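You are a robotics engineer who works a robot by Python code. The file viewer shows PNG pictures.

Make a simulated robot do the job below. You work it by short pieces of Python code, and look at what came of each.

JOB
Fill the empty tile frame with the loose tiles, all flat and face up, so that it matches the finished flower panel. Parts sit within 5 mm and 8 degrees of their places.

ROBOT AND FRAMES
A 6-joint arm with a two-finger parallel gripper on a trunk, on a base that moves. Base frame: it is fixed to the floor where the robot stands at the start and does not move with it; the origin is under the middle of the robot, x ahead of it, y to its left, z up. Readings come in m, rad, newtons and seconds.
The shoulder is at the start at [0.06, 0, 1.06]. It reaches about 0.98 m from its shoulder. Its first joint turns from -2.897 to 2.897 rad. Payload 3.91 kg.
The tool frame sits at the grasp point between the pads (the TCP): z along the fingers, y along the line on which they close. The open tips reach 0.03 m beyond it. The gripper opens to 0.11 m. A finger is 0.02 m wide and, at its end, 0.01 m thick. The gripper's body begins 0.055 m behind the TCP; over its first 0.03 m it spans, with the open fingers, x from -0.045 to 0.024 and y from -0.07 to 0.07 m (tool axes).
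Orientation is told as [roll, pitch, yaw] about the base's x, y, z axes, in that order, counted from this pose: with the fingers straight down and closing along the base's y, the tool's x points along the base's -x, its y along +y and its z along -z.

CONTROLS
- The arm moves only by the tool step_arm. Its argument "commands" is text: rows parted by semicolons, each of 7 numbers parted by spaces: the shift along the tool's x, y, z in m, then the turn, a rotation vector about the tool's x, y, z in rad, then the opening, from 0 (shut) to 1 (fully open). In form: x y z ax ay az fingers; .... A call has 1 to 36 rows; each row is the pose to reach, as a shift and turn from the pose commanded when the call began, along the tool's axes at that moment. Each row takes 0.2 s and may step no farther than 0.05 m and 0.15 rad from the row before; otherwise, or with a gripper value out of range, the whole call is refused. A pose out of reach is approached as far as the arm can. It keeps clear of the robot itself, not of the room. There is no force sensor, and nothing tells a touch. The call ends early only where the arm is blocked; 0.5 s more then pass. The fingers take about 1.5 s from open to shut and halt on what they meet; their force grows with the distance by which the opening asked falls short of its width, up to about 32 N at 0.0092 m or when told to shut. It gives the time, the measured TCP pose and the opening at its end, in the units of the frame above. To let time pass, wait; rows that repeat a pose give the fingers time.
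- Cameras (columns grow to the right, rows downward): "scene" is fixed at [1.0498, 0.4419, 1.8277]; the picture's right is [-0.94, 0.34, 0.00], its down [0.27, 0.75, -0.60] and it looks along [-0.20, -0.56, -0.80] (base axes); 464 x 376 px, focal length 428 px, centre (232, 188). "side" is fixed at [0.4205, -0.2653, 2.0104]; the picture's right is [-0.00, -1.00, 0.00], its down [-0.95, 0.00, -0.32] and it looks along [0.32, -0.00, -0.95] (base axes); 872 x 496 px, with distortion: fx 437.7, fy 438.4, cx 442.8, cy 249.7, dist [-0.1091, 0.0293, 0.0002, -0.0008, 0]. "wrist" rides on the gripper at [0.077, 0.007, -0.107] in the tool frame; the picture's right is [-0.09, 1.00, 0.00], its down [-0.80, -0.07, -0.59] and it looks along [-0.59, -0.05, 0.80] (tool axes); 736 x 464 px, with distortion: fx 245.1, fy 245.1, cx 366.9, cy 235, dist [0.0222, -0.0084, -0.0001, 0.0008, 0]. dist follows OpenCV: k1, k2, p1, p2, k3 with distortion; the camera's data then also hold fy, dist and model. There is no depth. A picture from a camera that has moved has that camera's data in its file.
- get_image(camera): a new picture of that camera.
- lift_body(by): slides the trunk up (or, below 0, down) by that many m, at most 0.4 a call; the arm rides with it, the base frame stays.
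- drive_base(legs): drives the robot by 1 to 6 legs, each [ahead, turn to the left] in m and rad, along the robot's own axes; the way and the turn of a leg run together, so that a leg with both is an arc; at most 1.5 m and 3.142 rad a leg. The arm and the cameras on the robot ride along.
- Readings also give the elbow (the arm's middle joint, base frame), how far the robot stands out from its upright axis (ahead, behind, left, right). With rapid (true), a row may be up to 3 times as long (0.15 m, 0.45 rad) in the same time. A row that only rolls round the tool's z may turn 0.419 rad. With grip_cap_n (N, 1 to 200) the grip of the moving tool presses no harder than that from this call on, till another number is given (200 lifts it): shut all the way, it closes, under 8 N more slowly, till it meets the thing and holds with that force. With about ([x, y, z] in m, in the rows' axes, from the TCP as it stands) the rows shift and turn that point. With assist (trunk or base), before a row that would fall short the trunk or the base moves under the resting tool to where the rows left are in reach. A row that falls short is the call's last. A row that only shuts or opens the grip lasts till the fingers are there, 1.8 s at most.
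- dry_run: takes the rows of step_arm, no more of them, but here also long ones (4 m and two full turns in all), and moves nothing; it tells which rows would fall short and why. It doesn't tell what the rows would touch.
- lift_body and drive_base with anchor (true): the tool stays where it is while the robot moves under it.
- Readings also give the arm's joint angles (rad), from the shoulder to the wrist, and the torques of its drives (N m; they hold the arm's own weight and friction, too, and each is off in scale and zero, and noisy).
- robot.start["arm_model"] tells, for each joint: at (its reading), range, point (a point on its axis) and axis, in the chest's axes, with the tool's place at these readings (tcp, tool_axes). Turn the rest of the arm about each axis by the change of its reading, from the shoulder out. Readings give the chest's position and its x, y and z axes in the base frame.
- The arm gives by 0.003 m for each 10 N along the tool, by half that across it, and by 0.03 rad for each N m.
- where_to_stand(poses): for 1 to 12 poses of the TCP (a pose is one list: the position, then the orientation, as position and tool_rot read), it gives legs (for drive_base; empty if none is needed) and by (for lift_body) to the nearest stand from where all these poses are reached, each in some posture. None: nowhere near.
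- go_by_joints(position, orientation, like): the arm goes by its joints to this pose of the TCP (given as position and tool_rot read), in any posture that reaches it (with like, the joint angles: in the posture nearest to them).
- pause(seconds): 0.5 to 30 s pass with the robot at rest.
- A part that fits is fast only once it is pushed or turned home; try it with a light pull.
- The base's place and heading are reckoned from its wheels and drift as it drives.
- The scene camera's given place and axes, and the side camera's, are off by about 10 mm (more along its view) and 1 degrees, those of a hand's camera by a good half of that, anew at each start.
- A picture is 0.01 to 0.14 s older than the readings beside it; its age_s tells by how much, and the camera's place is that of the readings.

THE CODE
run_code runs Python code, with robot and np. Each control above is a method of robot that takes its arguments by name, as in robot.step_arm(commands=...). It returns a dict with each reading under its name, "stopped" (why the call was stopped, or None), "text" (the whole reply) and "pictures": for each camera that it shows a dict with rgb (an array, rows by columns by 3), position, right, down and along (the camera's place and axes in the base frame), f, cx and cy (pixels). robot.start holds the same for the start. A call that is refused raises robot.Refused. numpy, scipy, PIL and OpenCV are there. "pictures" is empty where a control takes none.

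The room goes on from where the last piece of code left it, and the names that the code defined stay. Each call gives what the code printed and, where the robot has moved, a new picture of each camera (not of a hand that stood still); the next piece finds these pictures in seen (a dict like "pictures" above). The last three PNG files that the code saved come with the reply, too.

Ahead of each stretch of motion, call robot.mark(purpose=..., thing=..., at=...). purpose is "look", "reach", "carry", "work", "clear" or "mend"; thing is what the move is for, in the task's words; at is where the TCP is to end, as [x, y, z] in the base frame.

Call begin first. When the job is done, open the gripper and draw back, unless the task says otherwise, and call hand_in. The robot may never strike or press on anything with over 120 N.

Request:
begin()

```text
The code runs in /workdir/runs/start0.
clock: 0.0
position: [0.2171, -0.4097, 1.1024]
tool_rot: [0.0, 0.001, 0.001]
width: 0.1099
joint angles: [1.204, 0.147, 0.0, 1.92, 0.0, 1.075, -1.204]
joint torques: [1.18, -11.8, 0.39, -7.16, -0.14, -0.29, 0.04]
elbow: [0.0995, -0.0876, 1.4516]
trunk travel left (down, up): [-0.485, 0.125]
robot x, y, heading: [-0.0007, 0.0022, 0.001]
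stands out: [0.268, 0.26, 0.263, 0.48]
chest position: [-0.0, 0.0004, 1.0595]
chest axes: [[1.0, 0.0001, 0.0], [-0.0001, 1.0, 0.0], [0.0, 0.0, 1.0]]
at 0 s; pictures: scene, wrist, side
```

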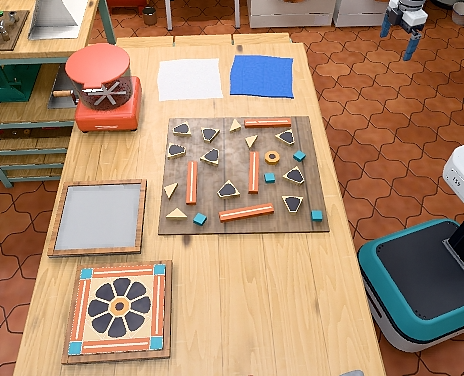

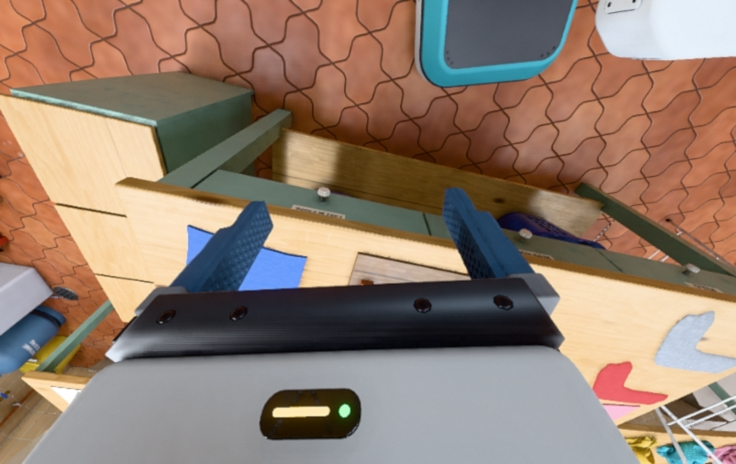

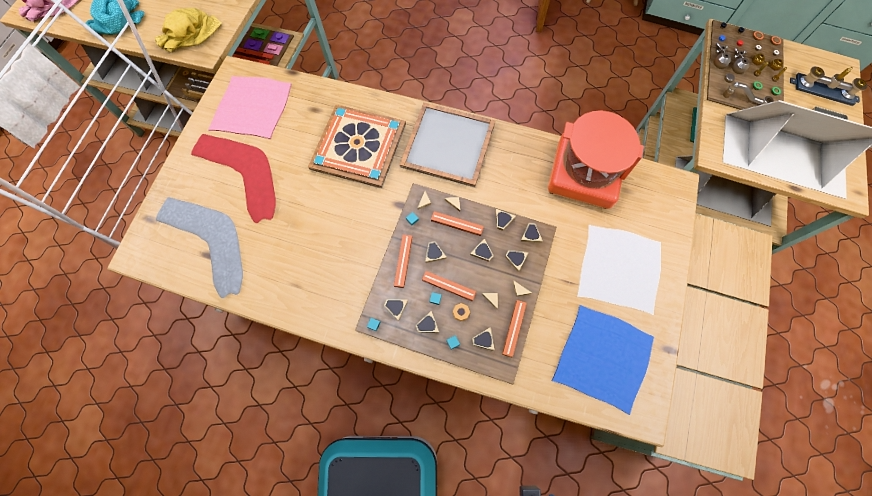

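```python
import cv2, json
from PIL import Image
S=robot.start
print(S.keys())
for k,v in S.items():
    if k not in('pictures',): print(k, v)
for k,p in S['pictures'].items():
    print(k,{a:(b if a!='rgb' else b.shape) for a,b in p.items()})
def up(img,box,s,name,interp=cv2.INTER_CUBIC):
    x0,y0,x1,y1=box
    c=cv2.resize(img[y0:y1,x0:x1],None,fx=s,fy=s,interpolation=interp)
    Image.fromarray(c).save(name)
up(S['pictures']['side']['rgb'],(295,90,575,390),4,'a.png')
up(S['pictures']['scene']['rgb'],(35,100,345,376),4,'b.png')
```

```text
dict_keys(['stopped', 'text', 'clock', 'position', 'tool_rot', 'width', 'joint angles', 'joint torques', 'elbow', 'trunk travel left (down, up)', 'robot x, y, heading', 'stands out', 'chest position', 'chest axes', 'pictures', 'arm_model'])
stopped None
text clock: 0.0
position: [0.2171, -0.4097, 1.1024]
tool_rot: [0.0, 0.001, 0.001]
width: 0.1099
joint angles: [1.204, 0.147, 0.0, 1.92, 0.0, 1.075, -1.204]
joint torques: [1.18, -11.8, 0.39, -7.16, -0.14, -0.29, 0.04]
elbow: [0.0995, -0.0876, 1.4516]
trunk travel left (down, up): [-0.485, 0.125]
robot x, y, heading: [-0.0007, 0.0022, 0.001]
stands out: [0.268, 0.26, 0.263, 0.48]
chest position: [-0.0, 0.0004, 1.0595]
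chest axes: [[1.0, 0.0001, 0.0], [-0.0001, 1.0, 0.0], [0.0, 0.0, 1.0]]
clock 0.0
position [0.2171, -0.4097, 1.1024]
tool_rot [0.0, 0.001, 0.001]
width 0.1099
joint angles [1.204, 0.147, 0.0, 1.92, 0.0, 1.075, -1.204]
joint torques [1.18, -11.8, 0.39, -7.16, -0.14, -0.29, 0.04]
elbow [0.0995, -0.0876, 1.4516]
trunk travel left (down, up) [-0.485, 0.125]
robot x, y, heading [-0.0007, 0.0022, 0.001]
stands out [0.268, 0.26, 0.263, 0.48]
chest position [-0.0, 0.0004, 1.0595]
chest axes [[1.0, 0.0001, 0.0], [-0.0001, 1.0, 0.0], [0.0, 0.0, 1.0]]
arm_model {'at': [1.20393, 0.14591, 0.0, 1.91986, 0.0, 1.07565, -1.20393], 'range': [[-2.86234, 2.86234], [-1.46608, 2.05949], [0.0, 0.0], [0.03491, 2.56563], [-2.86234, 2.86234], [-2.00713, 2.00713], [-3.00197, 3.00197]], 'point': [[0.06, 0.0, -0.1598], [0.06, 0.0, 0.0002], [0.0663, -0.0163, 0.1189], [0.0943, -0.0892, 0.3904], [0.1381, -0.2032, 0.3674], [0.2175, -0.4099, 0.2479], [0.2175, -0.4099, 0.1779]], 'axis': [[0.0, 0.0, -1.0], [0.9335, 0.3587, 0.0], [0.0, 0.0, 0.0], [0.9335, 0.3587, 0.0], [0.3156, -0.8214, -0.4751], [0.9335, 0.3587, -0.0001], [-0.0001, -0.0001, -1.0]], 'slides': [False, False, False, False, False, False, False], 'tcp': [0.2175, -0.4099, 0.0429], 'tool_axes': [[-1.0, 0.0, 0.0001], [0.0, 1.0, -0.0001], [-0.0001, -0.0001, -1.0]]}
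scene {'position': array([1.0498, 0.4419, 1.8277]), 'right': array([-0.9396,  0.3422,  0.    ]), 'down': array([ 0.2745,  0.7539, -0.5969]), 'along': array([-0.2043, -0.5609, -0.8023]), 'f': 427.8, 'cx': 232.0, 'cy': 188.0, 'age_s': 0.027, 'rgb': (376, 464, 3)}
wrist {'position': array([ 0.1391, -0.4043,  1.2085]), 'right': array([ 8.730e-02,  9.962e-01, -4.000e-04]), 'down': array([ 0.8011, -0.0699,  0.5944]), 'along': array([ 0.5921, -0.0522, -0.8041]), 'f': 245.1, 'cx': 366.9, 'cy': 235.0, 'fy': 245.1, 'dist': array([ 0.0222, -0.0084, -0.0001,  0.0008,  0.    ]), 'model': 'radial', 'age_s': 0.039, 'rgb': (464, 736, 3)}
side {'position': array([ 0.4205, -0.2653,  2.0104]), 'right': array([-0.0035, -1.    ,  0.    ]), 'down': array([-0.9461,  0.0033, -0.3238]), 'along': array([ 0.3238, -0.0011, -0.9461]), 'f': 437.7, 'cx': 442.8, 'cy': 249.7, 'fy': 438.4, 'dist': array([-0.1091,  0.0293,  0.0002, -0.0008,  0.    ]), 'model': 'radial', 'age_s': 0.032, 'rgb': (496, 872, 3)}
at 0 s; pictures: a.png, b.png
```

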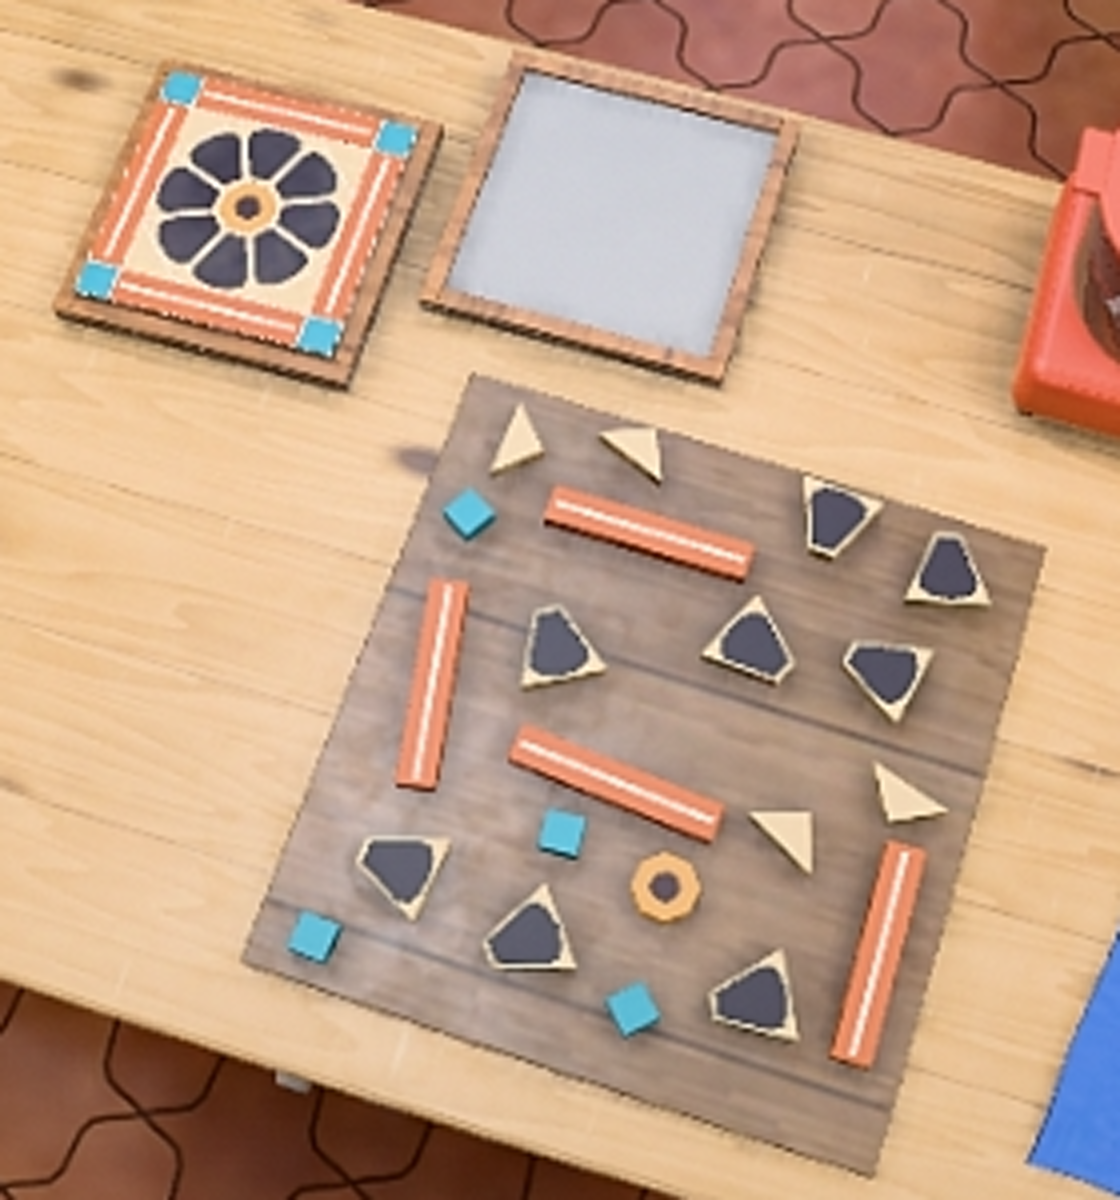

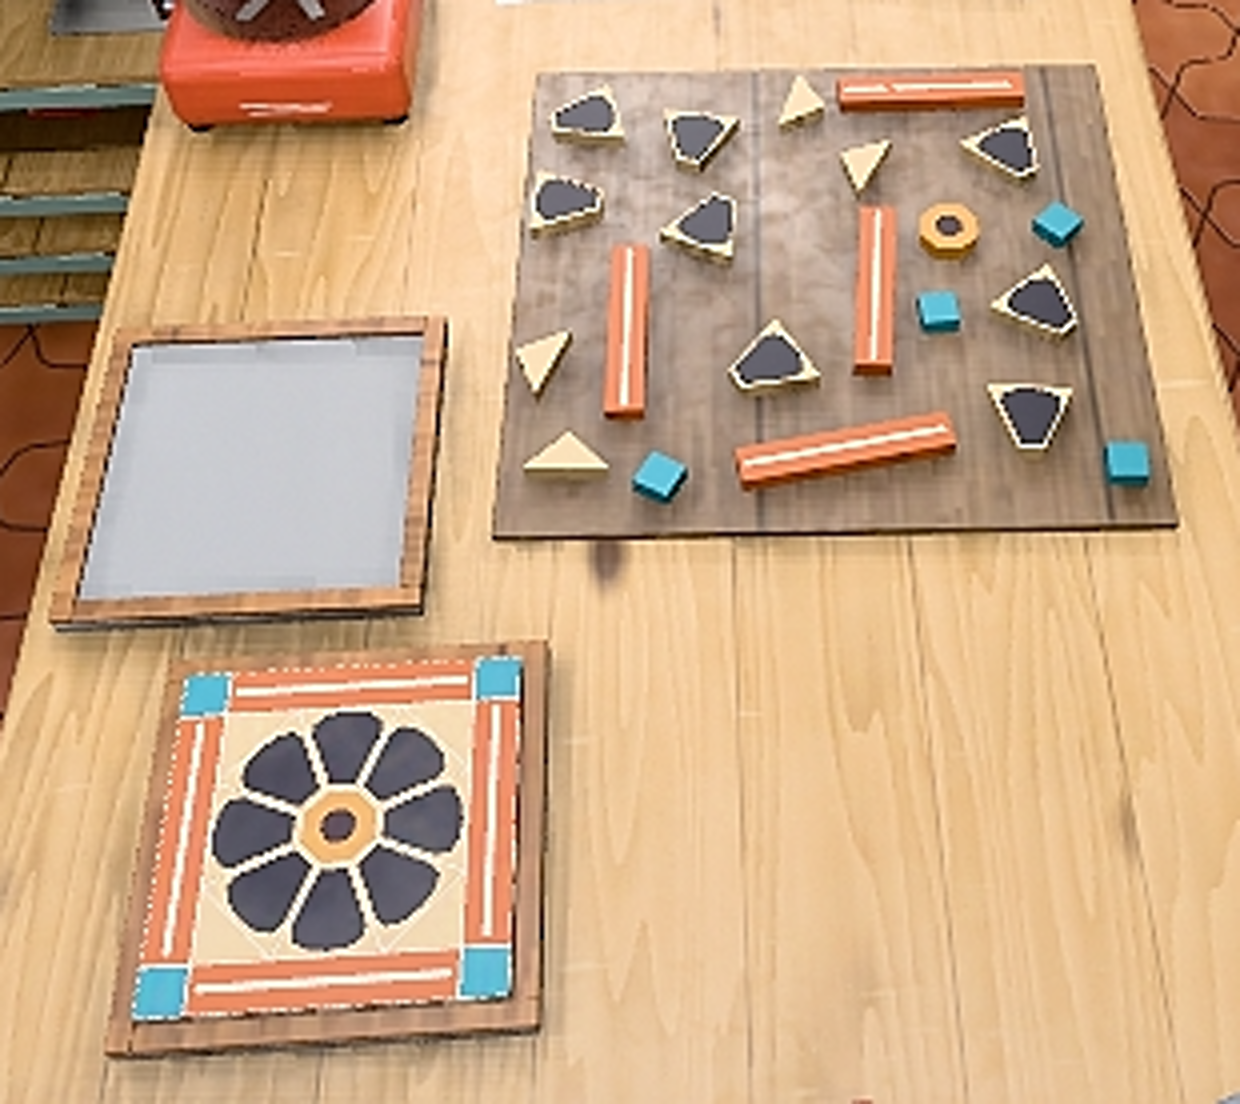

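```python
import numpy as np
from scipy.spatial.transform import Rotation as Rot
from scipy.optimize import least_squares
np.set_printoptions(precision=4,suppress=True,linewidth=150)
def camK(p):
    return np.array([[p['f'],0,p['cx']],[0,p.get('fy',p['f']),p['cy']],[0,0,1.]]), np.array(p.get('dist',np.zeros(5)),float)
def camR(p):
    R=np.stack([p['right'],p['down'],p['along']],1).astype(float)
    u,s,vt=np.linalg.svd(R); return u@vt
def rays(p,uv):
    K,d=camK(p); uv=np.array(uv,float).reshape(-1,1,2)
    n=cv2.undistortPointsIter(uv,K,d,None,None,(cv2.TERM_CRITERIA_COUNT|cv2.TERM_CRITERIA_EPS,50,1e-10)).reshape(-1,2)
    v=np.c_[n,np.ones(len(n))]@camR(p).T
    return v/np.linalg.norm(v,axis=1,keepdims=True)
def proj(p,X):
    K,d=camK(p); X=np.array(X,float).reshape(-1,3)
    Xc=(X-p['position'])@camR(p)
    x=Xc[:,0]/Xc[:,2]; y=Xc[:,1]/Xc[:,2]; r2=x*x+y*y
    k=1+d[0]*r2+d[1]*r2**2+d[4]*r2**3
    xd=x*k+2*d[2]*x*y+d[3]*(r2+2*x*x); yd=y*k+d[2]*(r2+2*y*y)+2*d[3]*x*y
    return np.c_[K[0,0]*xd+K[0,2],K[1,1]*yd+K[1,2]]
def onz(p,uv,z):
    v=rays(p,uv); t=(z-p['position'][2])/v[:,2]
    return p['position']+v*t[:,None]
def tri(ps,uvs):
    A=np.zeros((3,3));b=np.zeros(3);L=[]
    for p,uv in zip(ps,uvs):
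        v=rays(p,uv)[0];M=np.eye(3)-np.outer(v,v);A+=M;b+=M@p['position'];L.append((M,p['position']))
    X=np.linalg.solve(A,b)
    return X,[np.linalg.norm(M@(X-c)) for M,c in L]
side0=S['pictures']['side'];scene0=S['pictures']['scene']
def A(u,v): return (295+(u+.5)/4-.5,90+(v+.5)/4-.5)
def B(u,v): return (35+(u+.5)/4-.5,100+(v+.5)/4-.5)
pairs={'board1':(A(474,374),B(494,535)),'board2':(A(1046,548),B(538,73)),'board3':(A(875,1174),B(1095,65)),'board4':(A(245,960),B(1178,524)),
'fr1':(A(515,52),B(50,622)),'fr2':(A(799,121),B(118,325)),'fr3':(A(722,375),B(447,317)),'fr4':(A(421,299),B(423,604)),
'teal1':(A(181,88),B(160,991)),'teal2':(A(397,139),B(205,694)),'teal3':(A(319,336),B(498,677)),'teal4':(A(97,280),B(486,971)),
'cen':(A(247,206),B(338,824)),'oct':(A(664,886),B(949,226)),'sq1':(A(469,511),B(660,472)),'sq2':(A(562,831),B(938,306)),'sq3':(A(315,936),B(1127,458)),'sq4':(A(633,1008),B(1057,220))}
for k,(a,b) in pairs.items():
    X,e=tri([side0,scene0],[a,b]); print(k,X,np.round(e,4))
r=robot.get_image(camera='side'); p=r['pictures']['side']; print(np.abs(p['rgb'].astype(int)-side0['rgb']).mean(), r['clock'])
```

```text
board1 [ 1.0349 -0.1783  0.8335] [0.0001 0.0001]
board2 [ 0.8932 -0.5976  0.8318] [0.0008 0.0008]
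board3 [ 0.4556 -0.4494  0.8305] [0.0005 0.0005]
board4 [ 0.5976 -0.0309  0.8291] [0. 0.]
fr1 [ 1.3187 -0.2057  0.8459] [0.0007 0.0007]
fr2 [ 1.2474 -0.4304  0.852 ] [0.0009 0.0009]
fr3 [ 1.0242 -0.3621  0.8468] [0.0025 0.0025]
fr4 [ 1.0915 -0.1371  0.8455] [0.001 0.001]
teal1 [1.2798 0.0583 0.858 ] [0.0007 0.0007]
teal2 [ 1.2305 -0.1153  0.8549] [0.0003 0.0003]
teal3 [ 1.0572 -0.0639  0.8551] [0.001 0.001]
teal4 [1.1076 0.1087 0.8551] [0.0012 0.0012]
cen [ 1.1687 -0.0026  0.8586] [0.0008 0.0008]
oct [ 0.6451 -0.3146  0.8471] [0.0009 0.0009]
sq1 [ 0.917  -0.1782  0.8487] [0.0004 0.0004]
sq2 [ 0.683  -0.2461  0.8475] [0.001 0.001]
sq3 [ 0.6122 -0.0812  0.8454] [0.0012 0.0012]
sq4 [ 0.5644 -0.2933  0.8451] [0.0013 0.0013]
Traceback (most recent call last):
  File "code2", line 41, in <module>
    r=robot.get_image(camera='side'); p=r['pictures']['side']; print(np.abs(p['rgb'].astype(int)-side0['rgb']).mean(), r['clock'])
                                                                                                                       ~^^^^^^^^^
KeyError: 'clock'
at 0 s; pictures: none, as the robot has not moved
```

```python
print(r.keys(), np.abs(p['rgb'].astype(int)-side0['rgb']).mean())
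def ortho(p,c,ang,z,w,h,res,interp=cv2.INTER_CUBIC):
    # image: up = direction ang (in base xy), left = ang+90deg ; centre c
    nx=int(round(w/res)); ny=int(round(h/res))
    u,v=np.meshgrid(np.arange(nx),np.arange(ny))
    a=-(v-(ny-1)/2)*res; b=-(u-(nx-1)/2)*res
    X=np.stack([c[0]+a*np.cos(ang)-b*np.sin(ang),c[1]+a*np.sin(ang)+b*np.cos(ang),np.full(a.shape,z)],-1)
    uv=proj(p,X.reshape(-1,3)).reshape(ny,nx,2).astype(np.float32)
    behind=((X-p['position'])@np.array(p['along']))<0.01
    uv[behind]=-100
    return cv2.remap(p['rgb'],uv[...,0],uv[...,1],interp)
def save(im,n): Image.fromarray(im).save(n)
def avgpic(cam,n=8):
    L=[robot.get_image(camera=cam)['pictures'][cam] for i in range(n)]
    q=dict(L[0]); q['rgb']=np.mean([l['rgb'] for l in L],0).round().astype(np.uint8); return q
sideA=avgpic('side'); sceneA=avgpic('scene')
ang=np.arctan2(-0.0639+0.1153,1.0572-1.2305)+np.pi; print(np.degrees(ang))
i1=ortho(sideA,(1.1687,-0.0026),ang,0.856,0.28,0.28,0.0004);i2=ortho(sceneA,(1.1687,-0.0026),ang,0.856,0.28,0.28,0.0004)
save(np.hstack([i1,i2]),'a.png')
i1=ortho(sideA,(1.17,-0.284),ang,0.848,0.28,0.28,0.0004);i2=ortho(sceneA,(1.17,-0.284),ang,0.848,0.28,0.28,0.0004)
save(np.hstack([i1,i2]),'b.png')
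```

```text
dict_keys(['stopped', 'text', 'taken', 'pictures']) 0.7978792110584986
343.4798803939172
at 0 s; pictures: a.png, b.png
```

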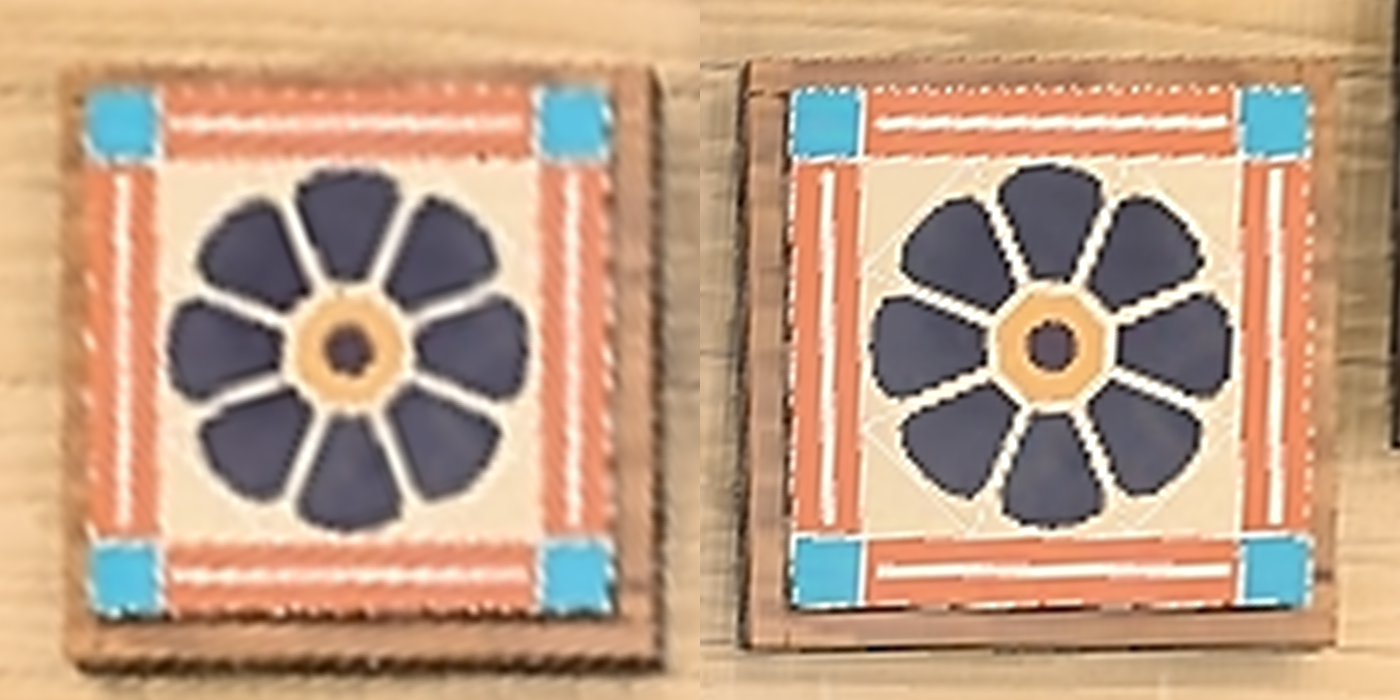

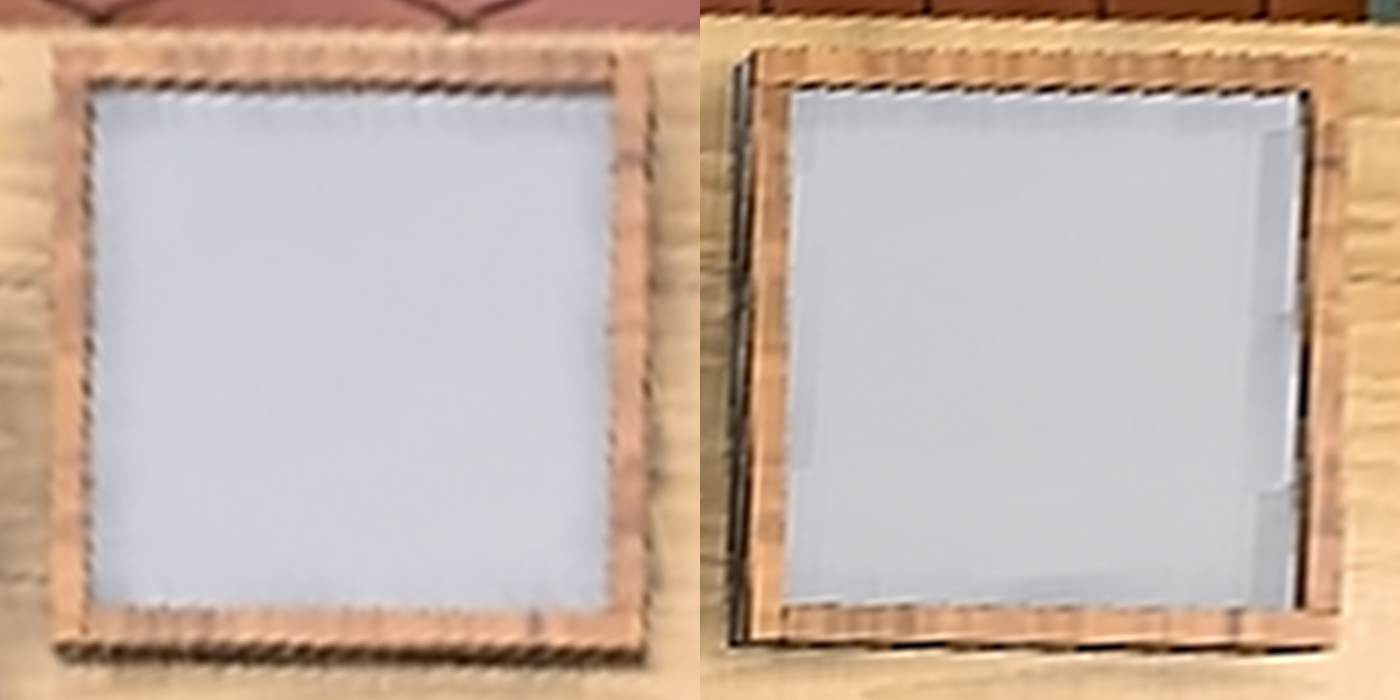

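```python
angb=np.arctan2(-0.1783+0.0309,1.0349-0.5976); print(np.degrees(angb))
cb=(0.745,-0.314)
save(ortho(sideA,cb,angb,0.847,0.48,0.50,0.0004),'a.png');save(ortho(sceneA,cb,angb,0.847,0.48,0.50,0.0004),'b.png')
# table overview
save(ortho(sideA,(0.7,-0.1),0,0.83,2.2,1.8,0.002),'c.png')
```

```text
-18.627334394432086
at 0 s; pictures: a.png, b.png, c.png
```

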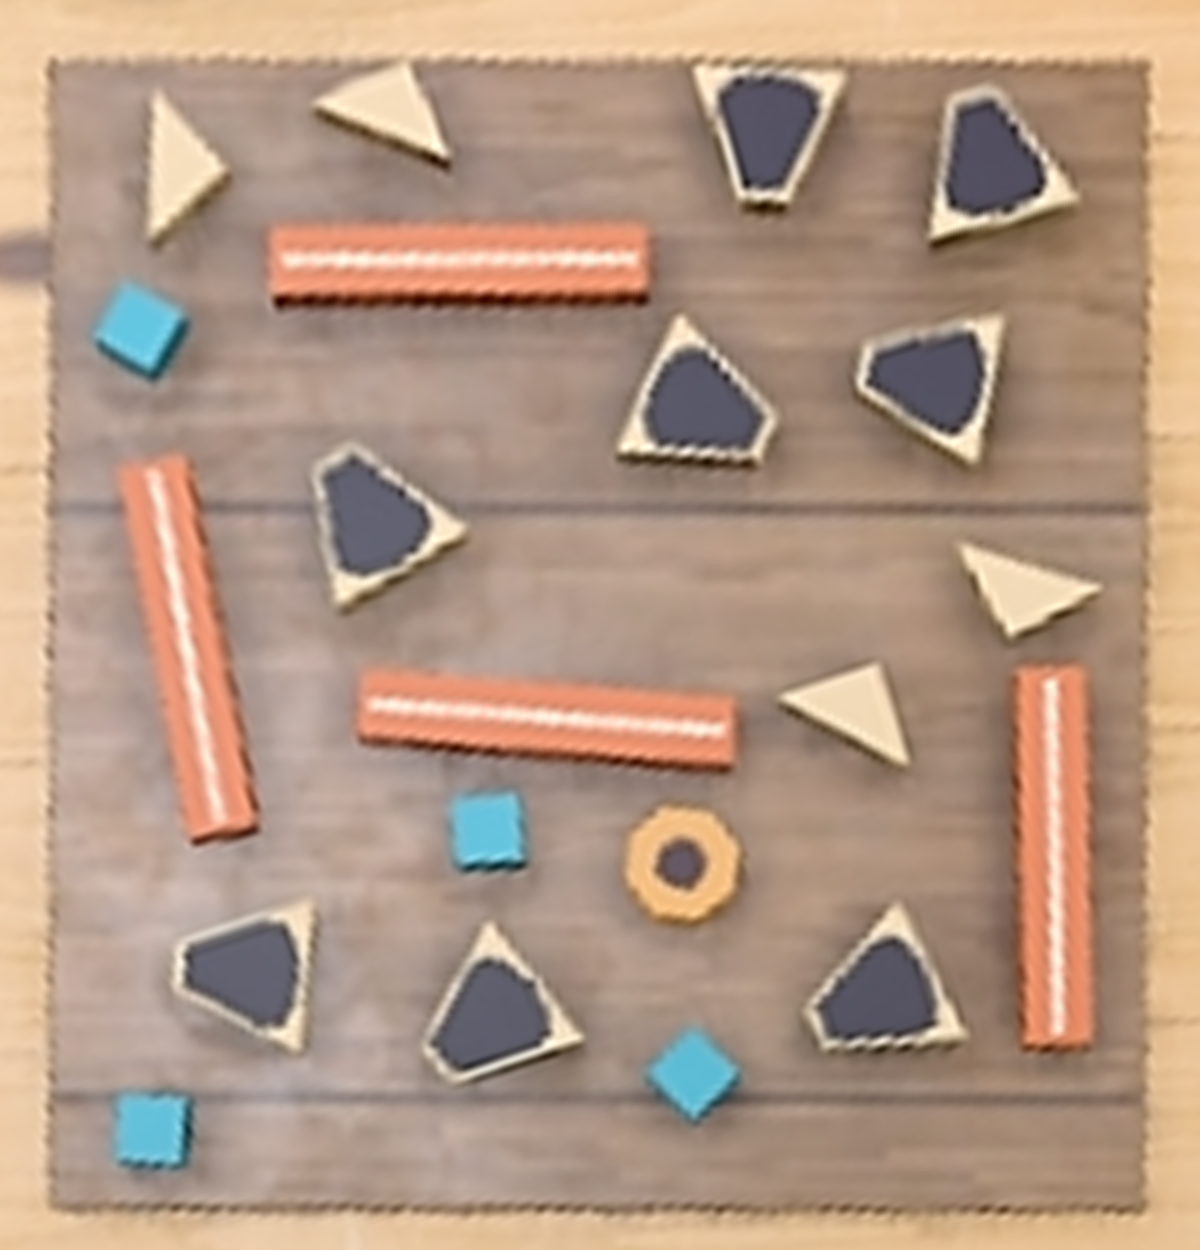

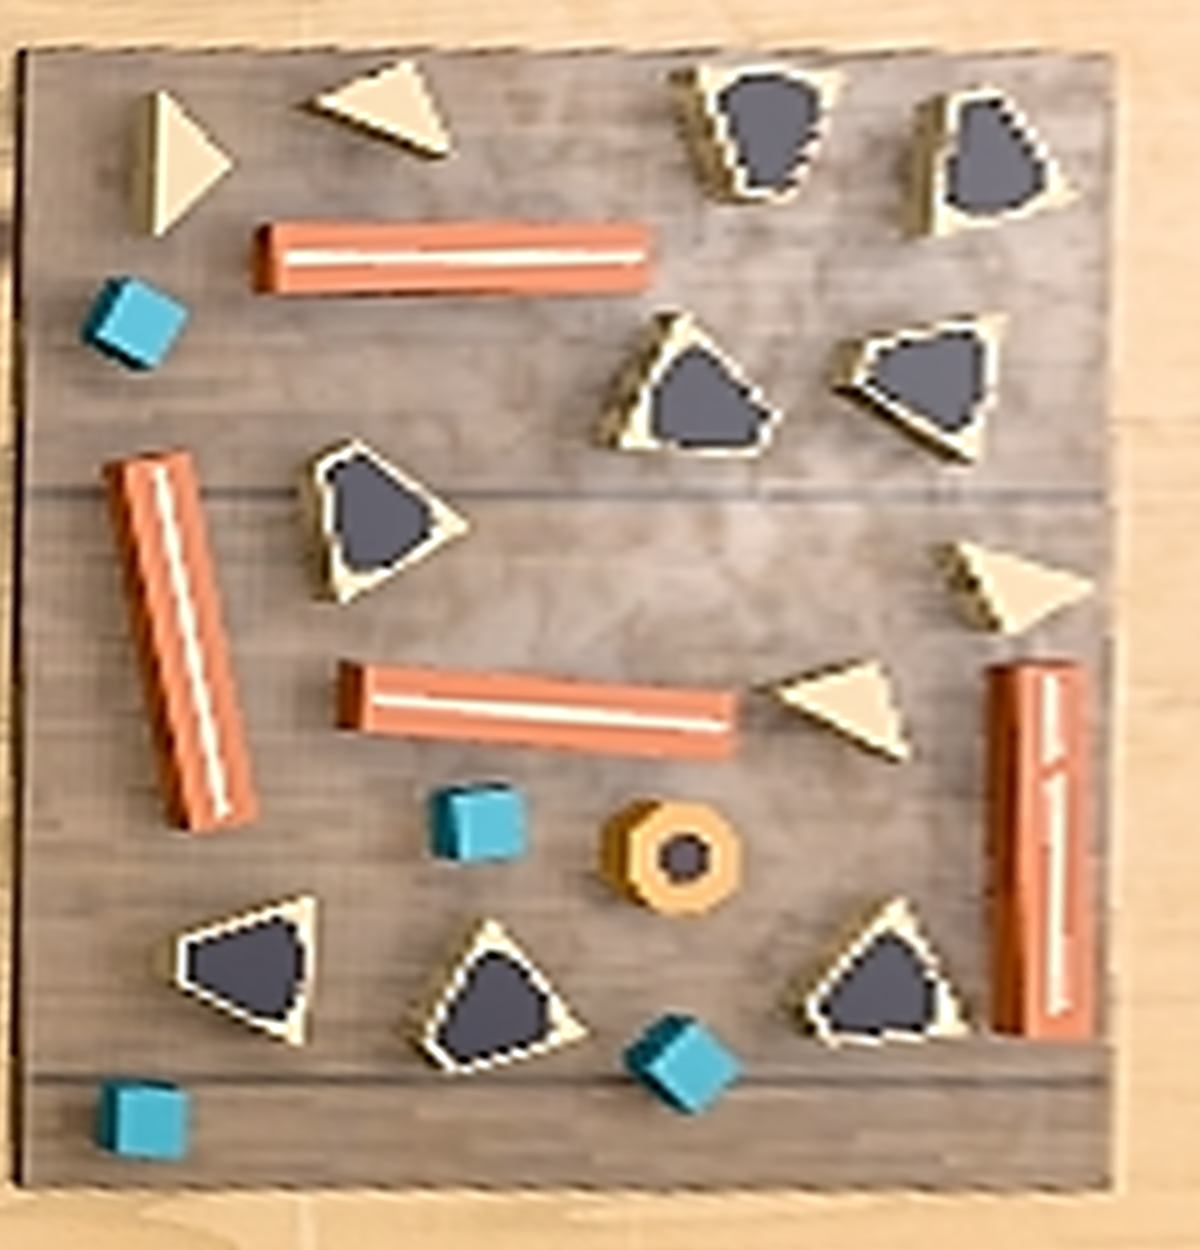

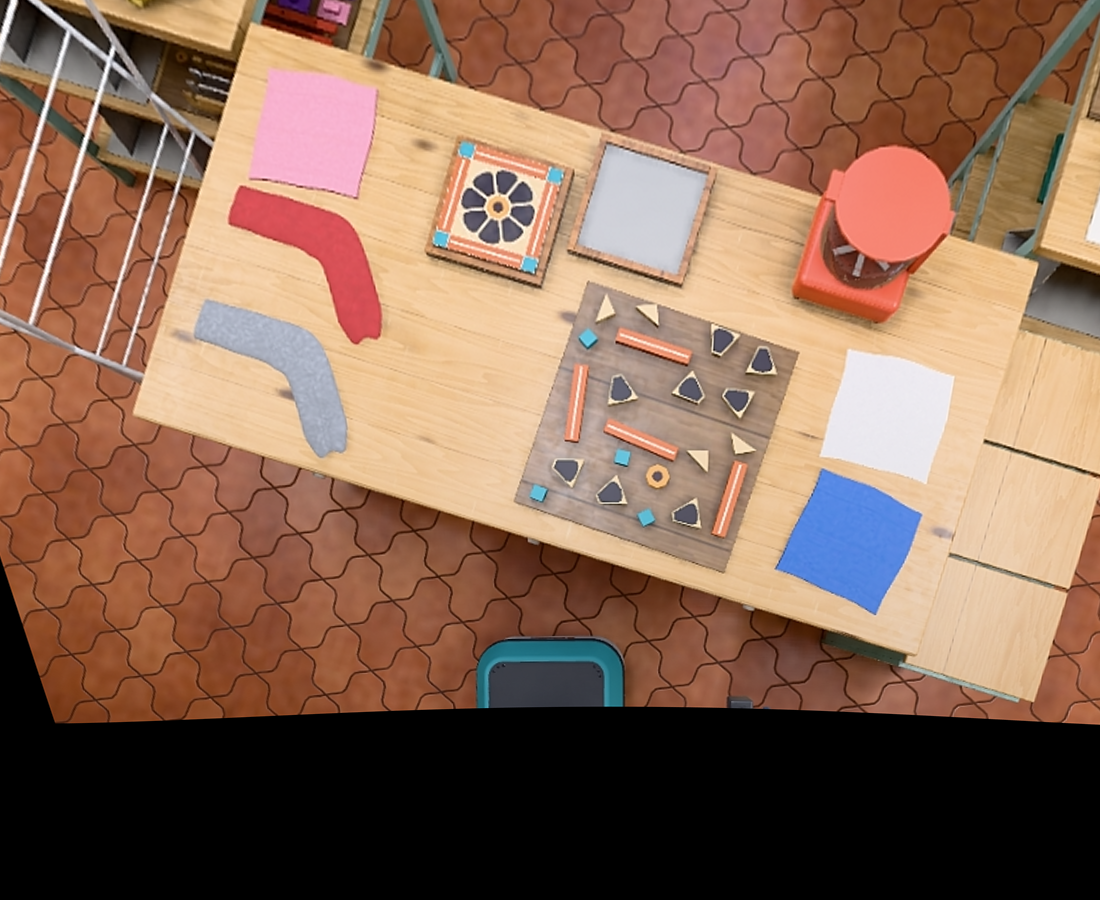

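```python
wr0=S['pictures']['wrist']
up(wr0['rgb'],(0,0,736,330),2,'a.png')
up(sceneA['rgb'],(300,0,464,376),3,'b.png')
n_=np.array([np.cos(np.radians(-17.1)),np.sin(np.radians(-17.1))]); l_=np.array([-n_[1],n_[0]])
fc=np.array([1.17,-0.284])
poses=[[*(fc+a*0.09*n_+b*0.09*l_),0.87,0,0,-0.3] for a in(-1,1) for b in(-1,1)]
poses+=[[0.612,-0.081,0.86,0,0,0],[0.55,-0.47,0.86,0,0,0],[0.88,-0.52,0.86,0,0,0]]
print(robot.where_to_stand(poses=poses))
print(robot.where_to_stand(poses=poses[:4]))
print(robot.where_to_stand(poses=poses[:2]))
print(robot.where_to_stand(poses=poses[4:]))
```

```text
{'stopped': None, 'text': 'legs: None\nby: None', 'legs': None, 'by': None, 'pictures': {}}
{'stopped': None, 'text': 'legs: None\nby: None', 'legs': None, 'by': None, 'pictures': {}}
{'stopped': None, 'text': 'legs: None\nby: None', 'legs': None, 'by': None, 'pictures': {}}
{'stopped': None, 'text': 'legs: [[0.0, -0.588], [0.2704, 0.0], [0.0, 0.326]]\nby: 0.0', 'legs': [[0.0, -0.588], [0.2704, 0.0], [0.0, 0.326]], 'by': 0.0, 'pictures': {}}
at 0 s; pictures: scene, wrist, side, a.png, b.png
```

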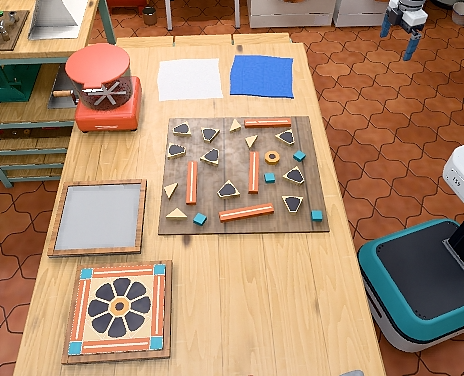

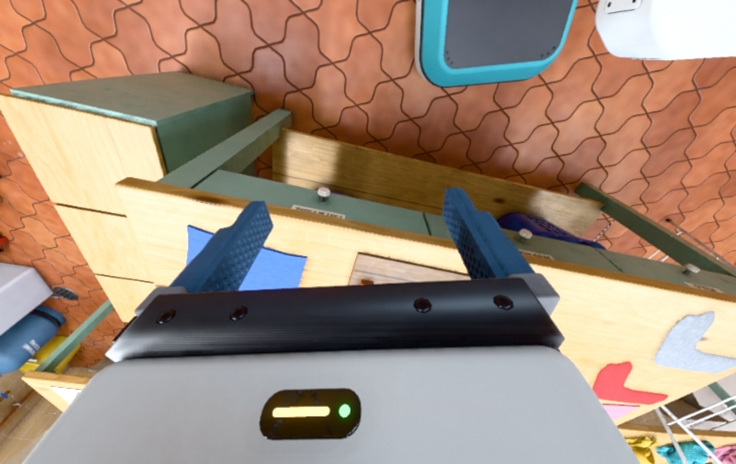

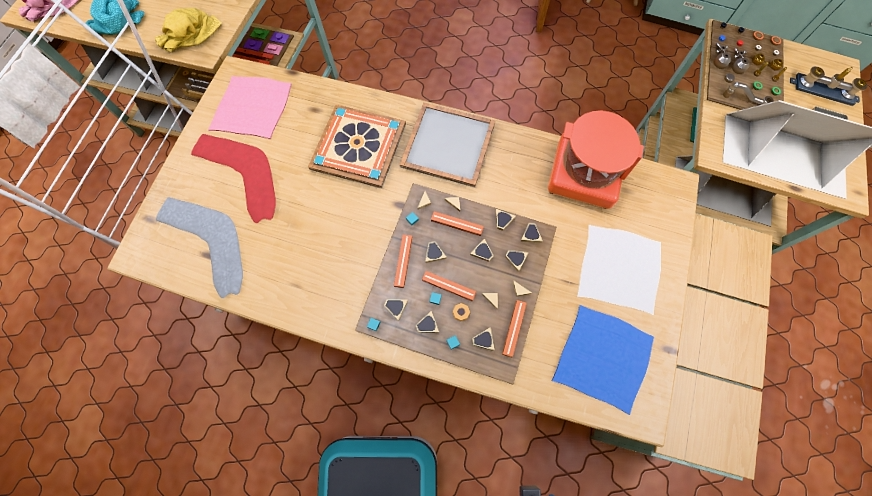

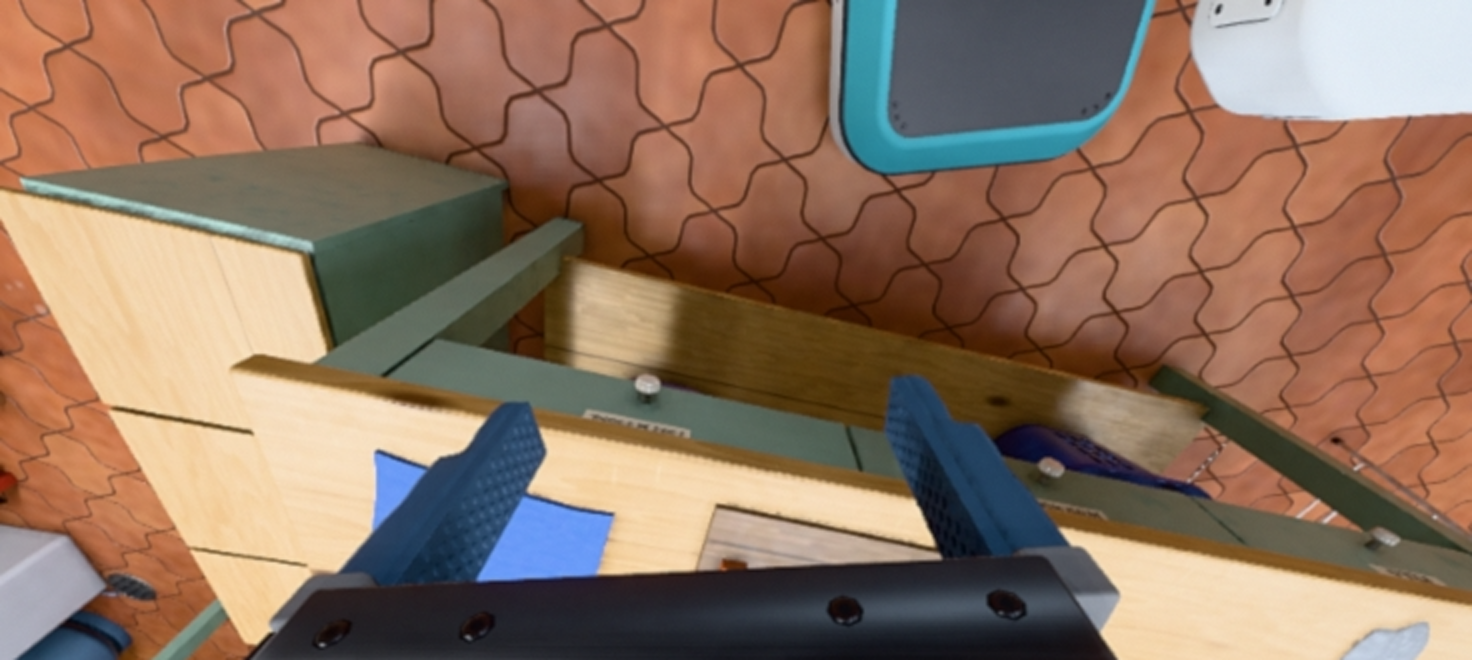

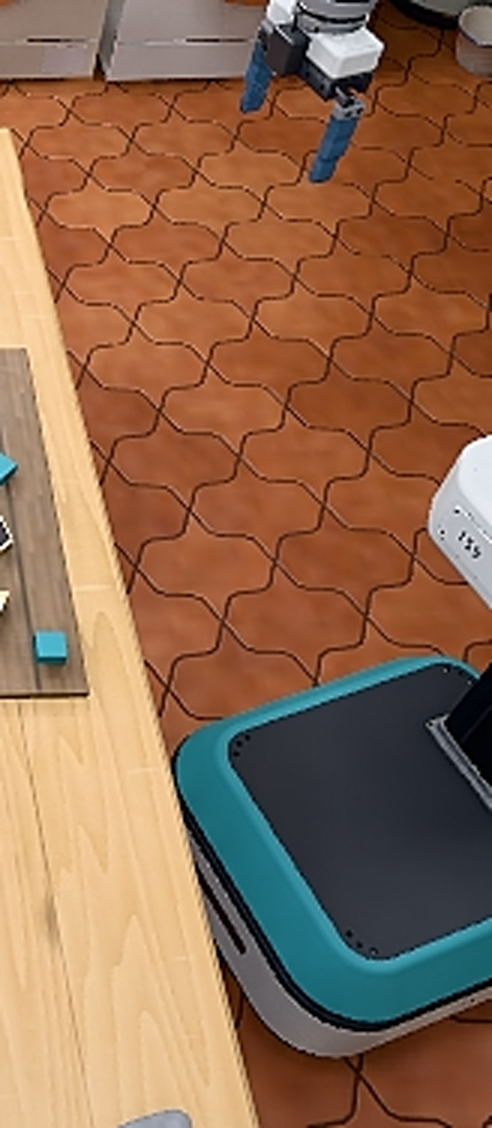

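```python
def nl(X): X=np.array(X).reshape(-1,3); return np.c_[X[:,:2]@n_,X[:,:2]@l_,X[:,2]]
for nm,uv in dict(legFL=(555,217),legFR=(583,223),legBR=(585,249),leg2=(1163,366),leg2b=(1150,378)).items():
    print(nm,nl(onz(wr0,[(uv[0]/2,uv[1]/2)],0)))
for z in(0.1,0.15,0.2,0.25,0.3):
    print(z,nl(onz(wr0,[(567/2,258/2),(1205/2,407/2)],z)).ravel())
print('table edge',nl(onz(wr0,[(232/2,368/2),(1470/2,603/2)],0.825)))
print('knob',[nl(onz(wr0,[(647/2,385/2)],z)) for z in (0.7,0.75)])
for z in (0.2,0.25,0.3): print('base',z,onz(wr0,[(890/2,173/2),(1060/2,158/2)],z).ravel(), onz(sideA,[(378,437)],z))
for d in np.arange(0.9,1.35,0.05):
    P=n_*d+l_*0.07
    print(round(d,2),robot.where_to_stand(poses=[[P[0],P[1],0.87,0,0,-0.3]])['text'])
```

```text
legFL [[ 0.529  -0.6908  0.    ]]
legFR [[ 0.528  -0.6302  0.    ]]
legBR [[ 0.5815 -0.6242  0.    ]]
leg2 [[0.5589 0.8682 0.    ]]
leg2b [[0.5957 0.8593 0.    ]]
0.1 [ 0.5804 -0.6379  0.1     0.609   0.9502  0.1   ]
0.15 [ 0.5656 -0.6247  0.15    0.5929  0.8917  0.15  ]
0.2 [ 0.5507 -0.6115  0.2     0.5768  0.8333  0.2   ]
0.25 [ 0.5359 -0.5983  0.25    0.5607  0.7749  0.25  ]
0.3 [ 0.5211 -0.5852  0.3     0.5446  0.7164  0.3   ]
table edge [[ 0.5135 -0.7183  0.825 ]
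 [ 0.5382  0.6196  0.825 ]]
knob [array([[ 0.5222, -0.3893,  0.7   ]]), array([[ 0.4956, -0.385 ,  0.75  ]])]
base 0.2 [ 0.2595 -0.1403  0.2     0.2645  0.148   0.2   ] [[ 0.2728 -0.0132  0.2   ]]
base 0.25 [ 0.2536 -0.1534  0.25    0.2583  0.1207  0.25  ] [[ 0.2769 -0.0201  0.25  ]]
base 0.3 [ 0.2476 -0.1665  0.3     0.2521  0.0933  0.3   ] [[ 0.2809 -0.0271  0.3   ]]
0.9 legs: [[0.225, 0.0]]
by: 0.0
0.95 legs: [[0.0, 0.244], [0.3092, 0.0], [0.0, -0.506]]
by: 0.0
1.0 legs: [[0.0, 0.244], [0.3092, 0.0], [0.0, -0.506]]
by: 0.0
1.05 legs: [[0.0, 0.244], [0.3092, 0.0], [0.0, -0.506]]
by: 0.0
1.1 legs: None
by: None
1.15 legs: None
by: None
1.2 legs: None
by: None
1.25 legs: None
by: None
1.3 legs: None
by: None
at 0 s; pictures: scene, wrist, side
```

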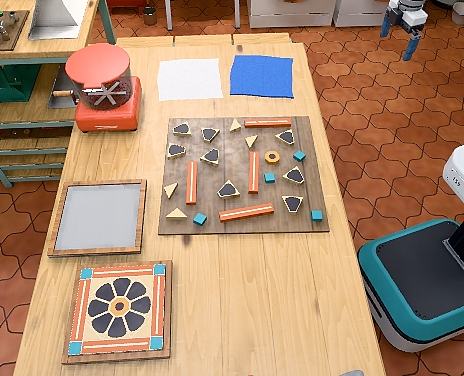

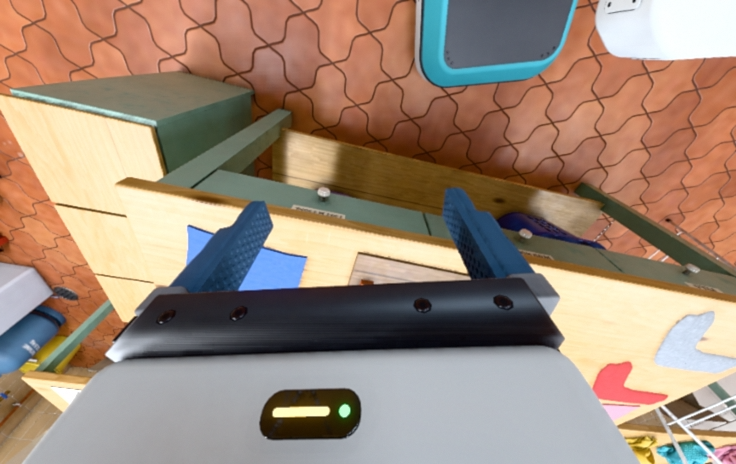

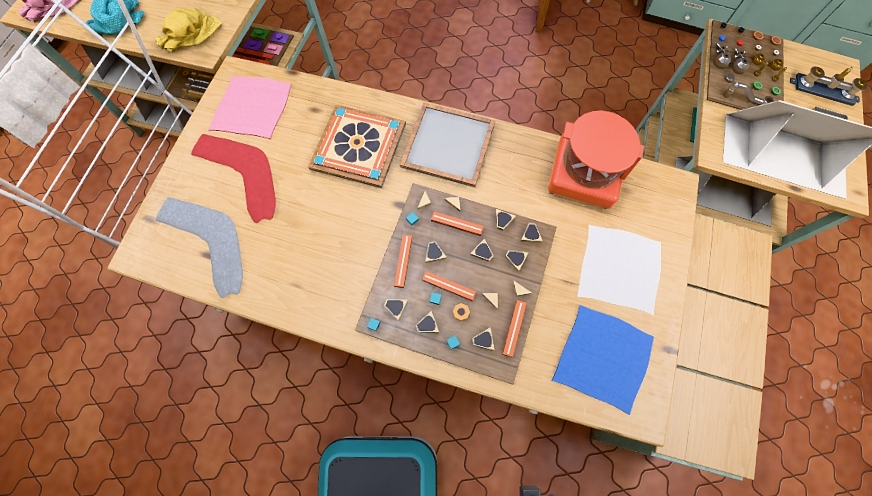

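```python
def stand(poses):
    r=robot.where_to_stand(poses=[list(map(float,p)) for p in poses])
    if r['legs'] is None: return None
    x=y=h=0
    for a,t in r['legs']:
        if abs(t)<1e-6: x+=a*np.cos(h);y+=a*np.sin(h)
        else:
            R=a/t; x+=R*(np.sin(h+t)-np.sin(h)); y+=-R*(np.cos(h+t)-np.cos(h)); h+=t
    return np.round([x*n_[0]+y*n_[1],x*l_[0]+y*l_[1],h,r['by']],3)
for P in [(-1.2,0),(-1.6,0),(-2,0),(0,-1.5),(0,-2),(0,1.5),(1.6,-0.4),(2.0,-0.5),(1.4,-0.3)]:
    print(P,stand([[P[0],P[1],0.9,0,0,0]]))
for pitch in(-0.3,-0.5,-0.7,-0.9,-1.1):
    for d in(1.1,1.15,1.2,1.25,1.3):
        P=n_*d+l_*0.07
        print(pitch,d,stand([[P[0],P[1],0.875,0,pitch,-0.3]]))
save(ortho(sideA,(1.2,-0.1),0,0.0,5.5,4.0,0.005),'a.png')
save(ortho(sceneA,(0.7,-1.2),0,0.0,4.5,4.0,0.005),'b.png')
save(ortho(wr0,(1.0,0),0,0.0,8,5.0,0.007),'c.png')
```

```text
(-1.2, 0) [-0.557 -0.486  1.047  0.   ]
(-1.6, 0) None
(-2, 0) None
(0, -1.5) [ 0.121 -0.904  0.     0.   ]
(0, -2) None
(0, 1.5) [-0.264  0.86   0.     0.   ]
(1.6, -0.4) None
(2.0, -0.5) None
(1.4, -0.3) None
-0.3 1.1 [ 0.265  0.16  -0.262  0.   ]
-0.3 1.15 None
-0.3 1.2 None
-0.3 1.25 None
-0.3 1.3 None
-0.5 1.1 [ 0.265  0.16  -0.262  0.   ]
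-0.5 1.15 [ 0.265  0.16  -0.262  0.   ]
-0.5 1.2 None
-0.5 1.25 None
-0.5 1.3 None
-0.7 1.1 [ 0.265  0.16  -0.262  0.   ]
-0.7 1.15 [ 0.265  0.16  -0.262  0.   ]
-0.7 1.2 None
-0.7 1.25 None
-0.7 1.3 None
-0.9 1.1 [ 0.265  0.16  -0.262  0.   ]
-0.9 1.15 [ 0.265  0.16  -0.262  0.   ]
-0.9 1.2 [ 0.265  0.16  -0.262  0.   ]
-0.9 1.25 None
-0.9 1.3 None
-1.1 1.1 [ 0.259 -0.077 -0.262  0.   ]
-1.1 1.15 [ 0.265  0.16  -0.262  0.   ]
-1.1 1.2 [ 0.265  0.16  -0.262  0.   ]
-1.1 1.25 None
-1.1 1.3 None
at 0 s; pictures: scene, wrist, side, a.png, b.png, c.png
```

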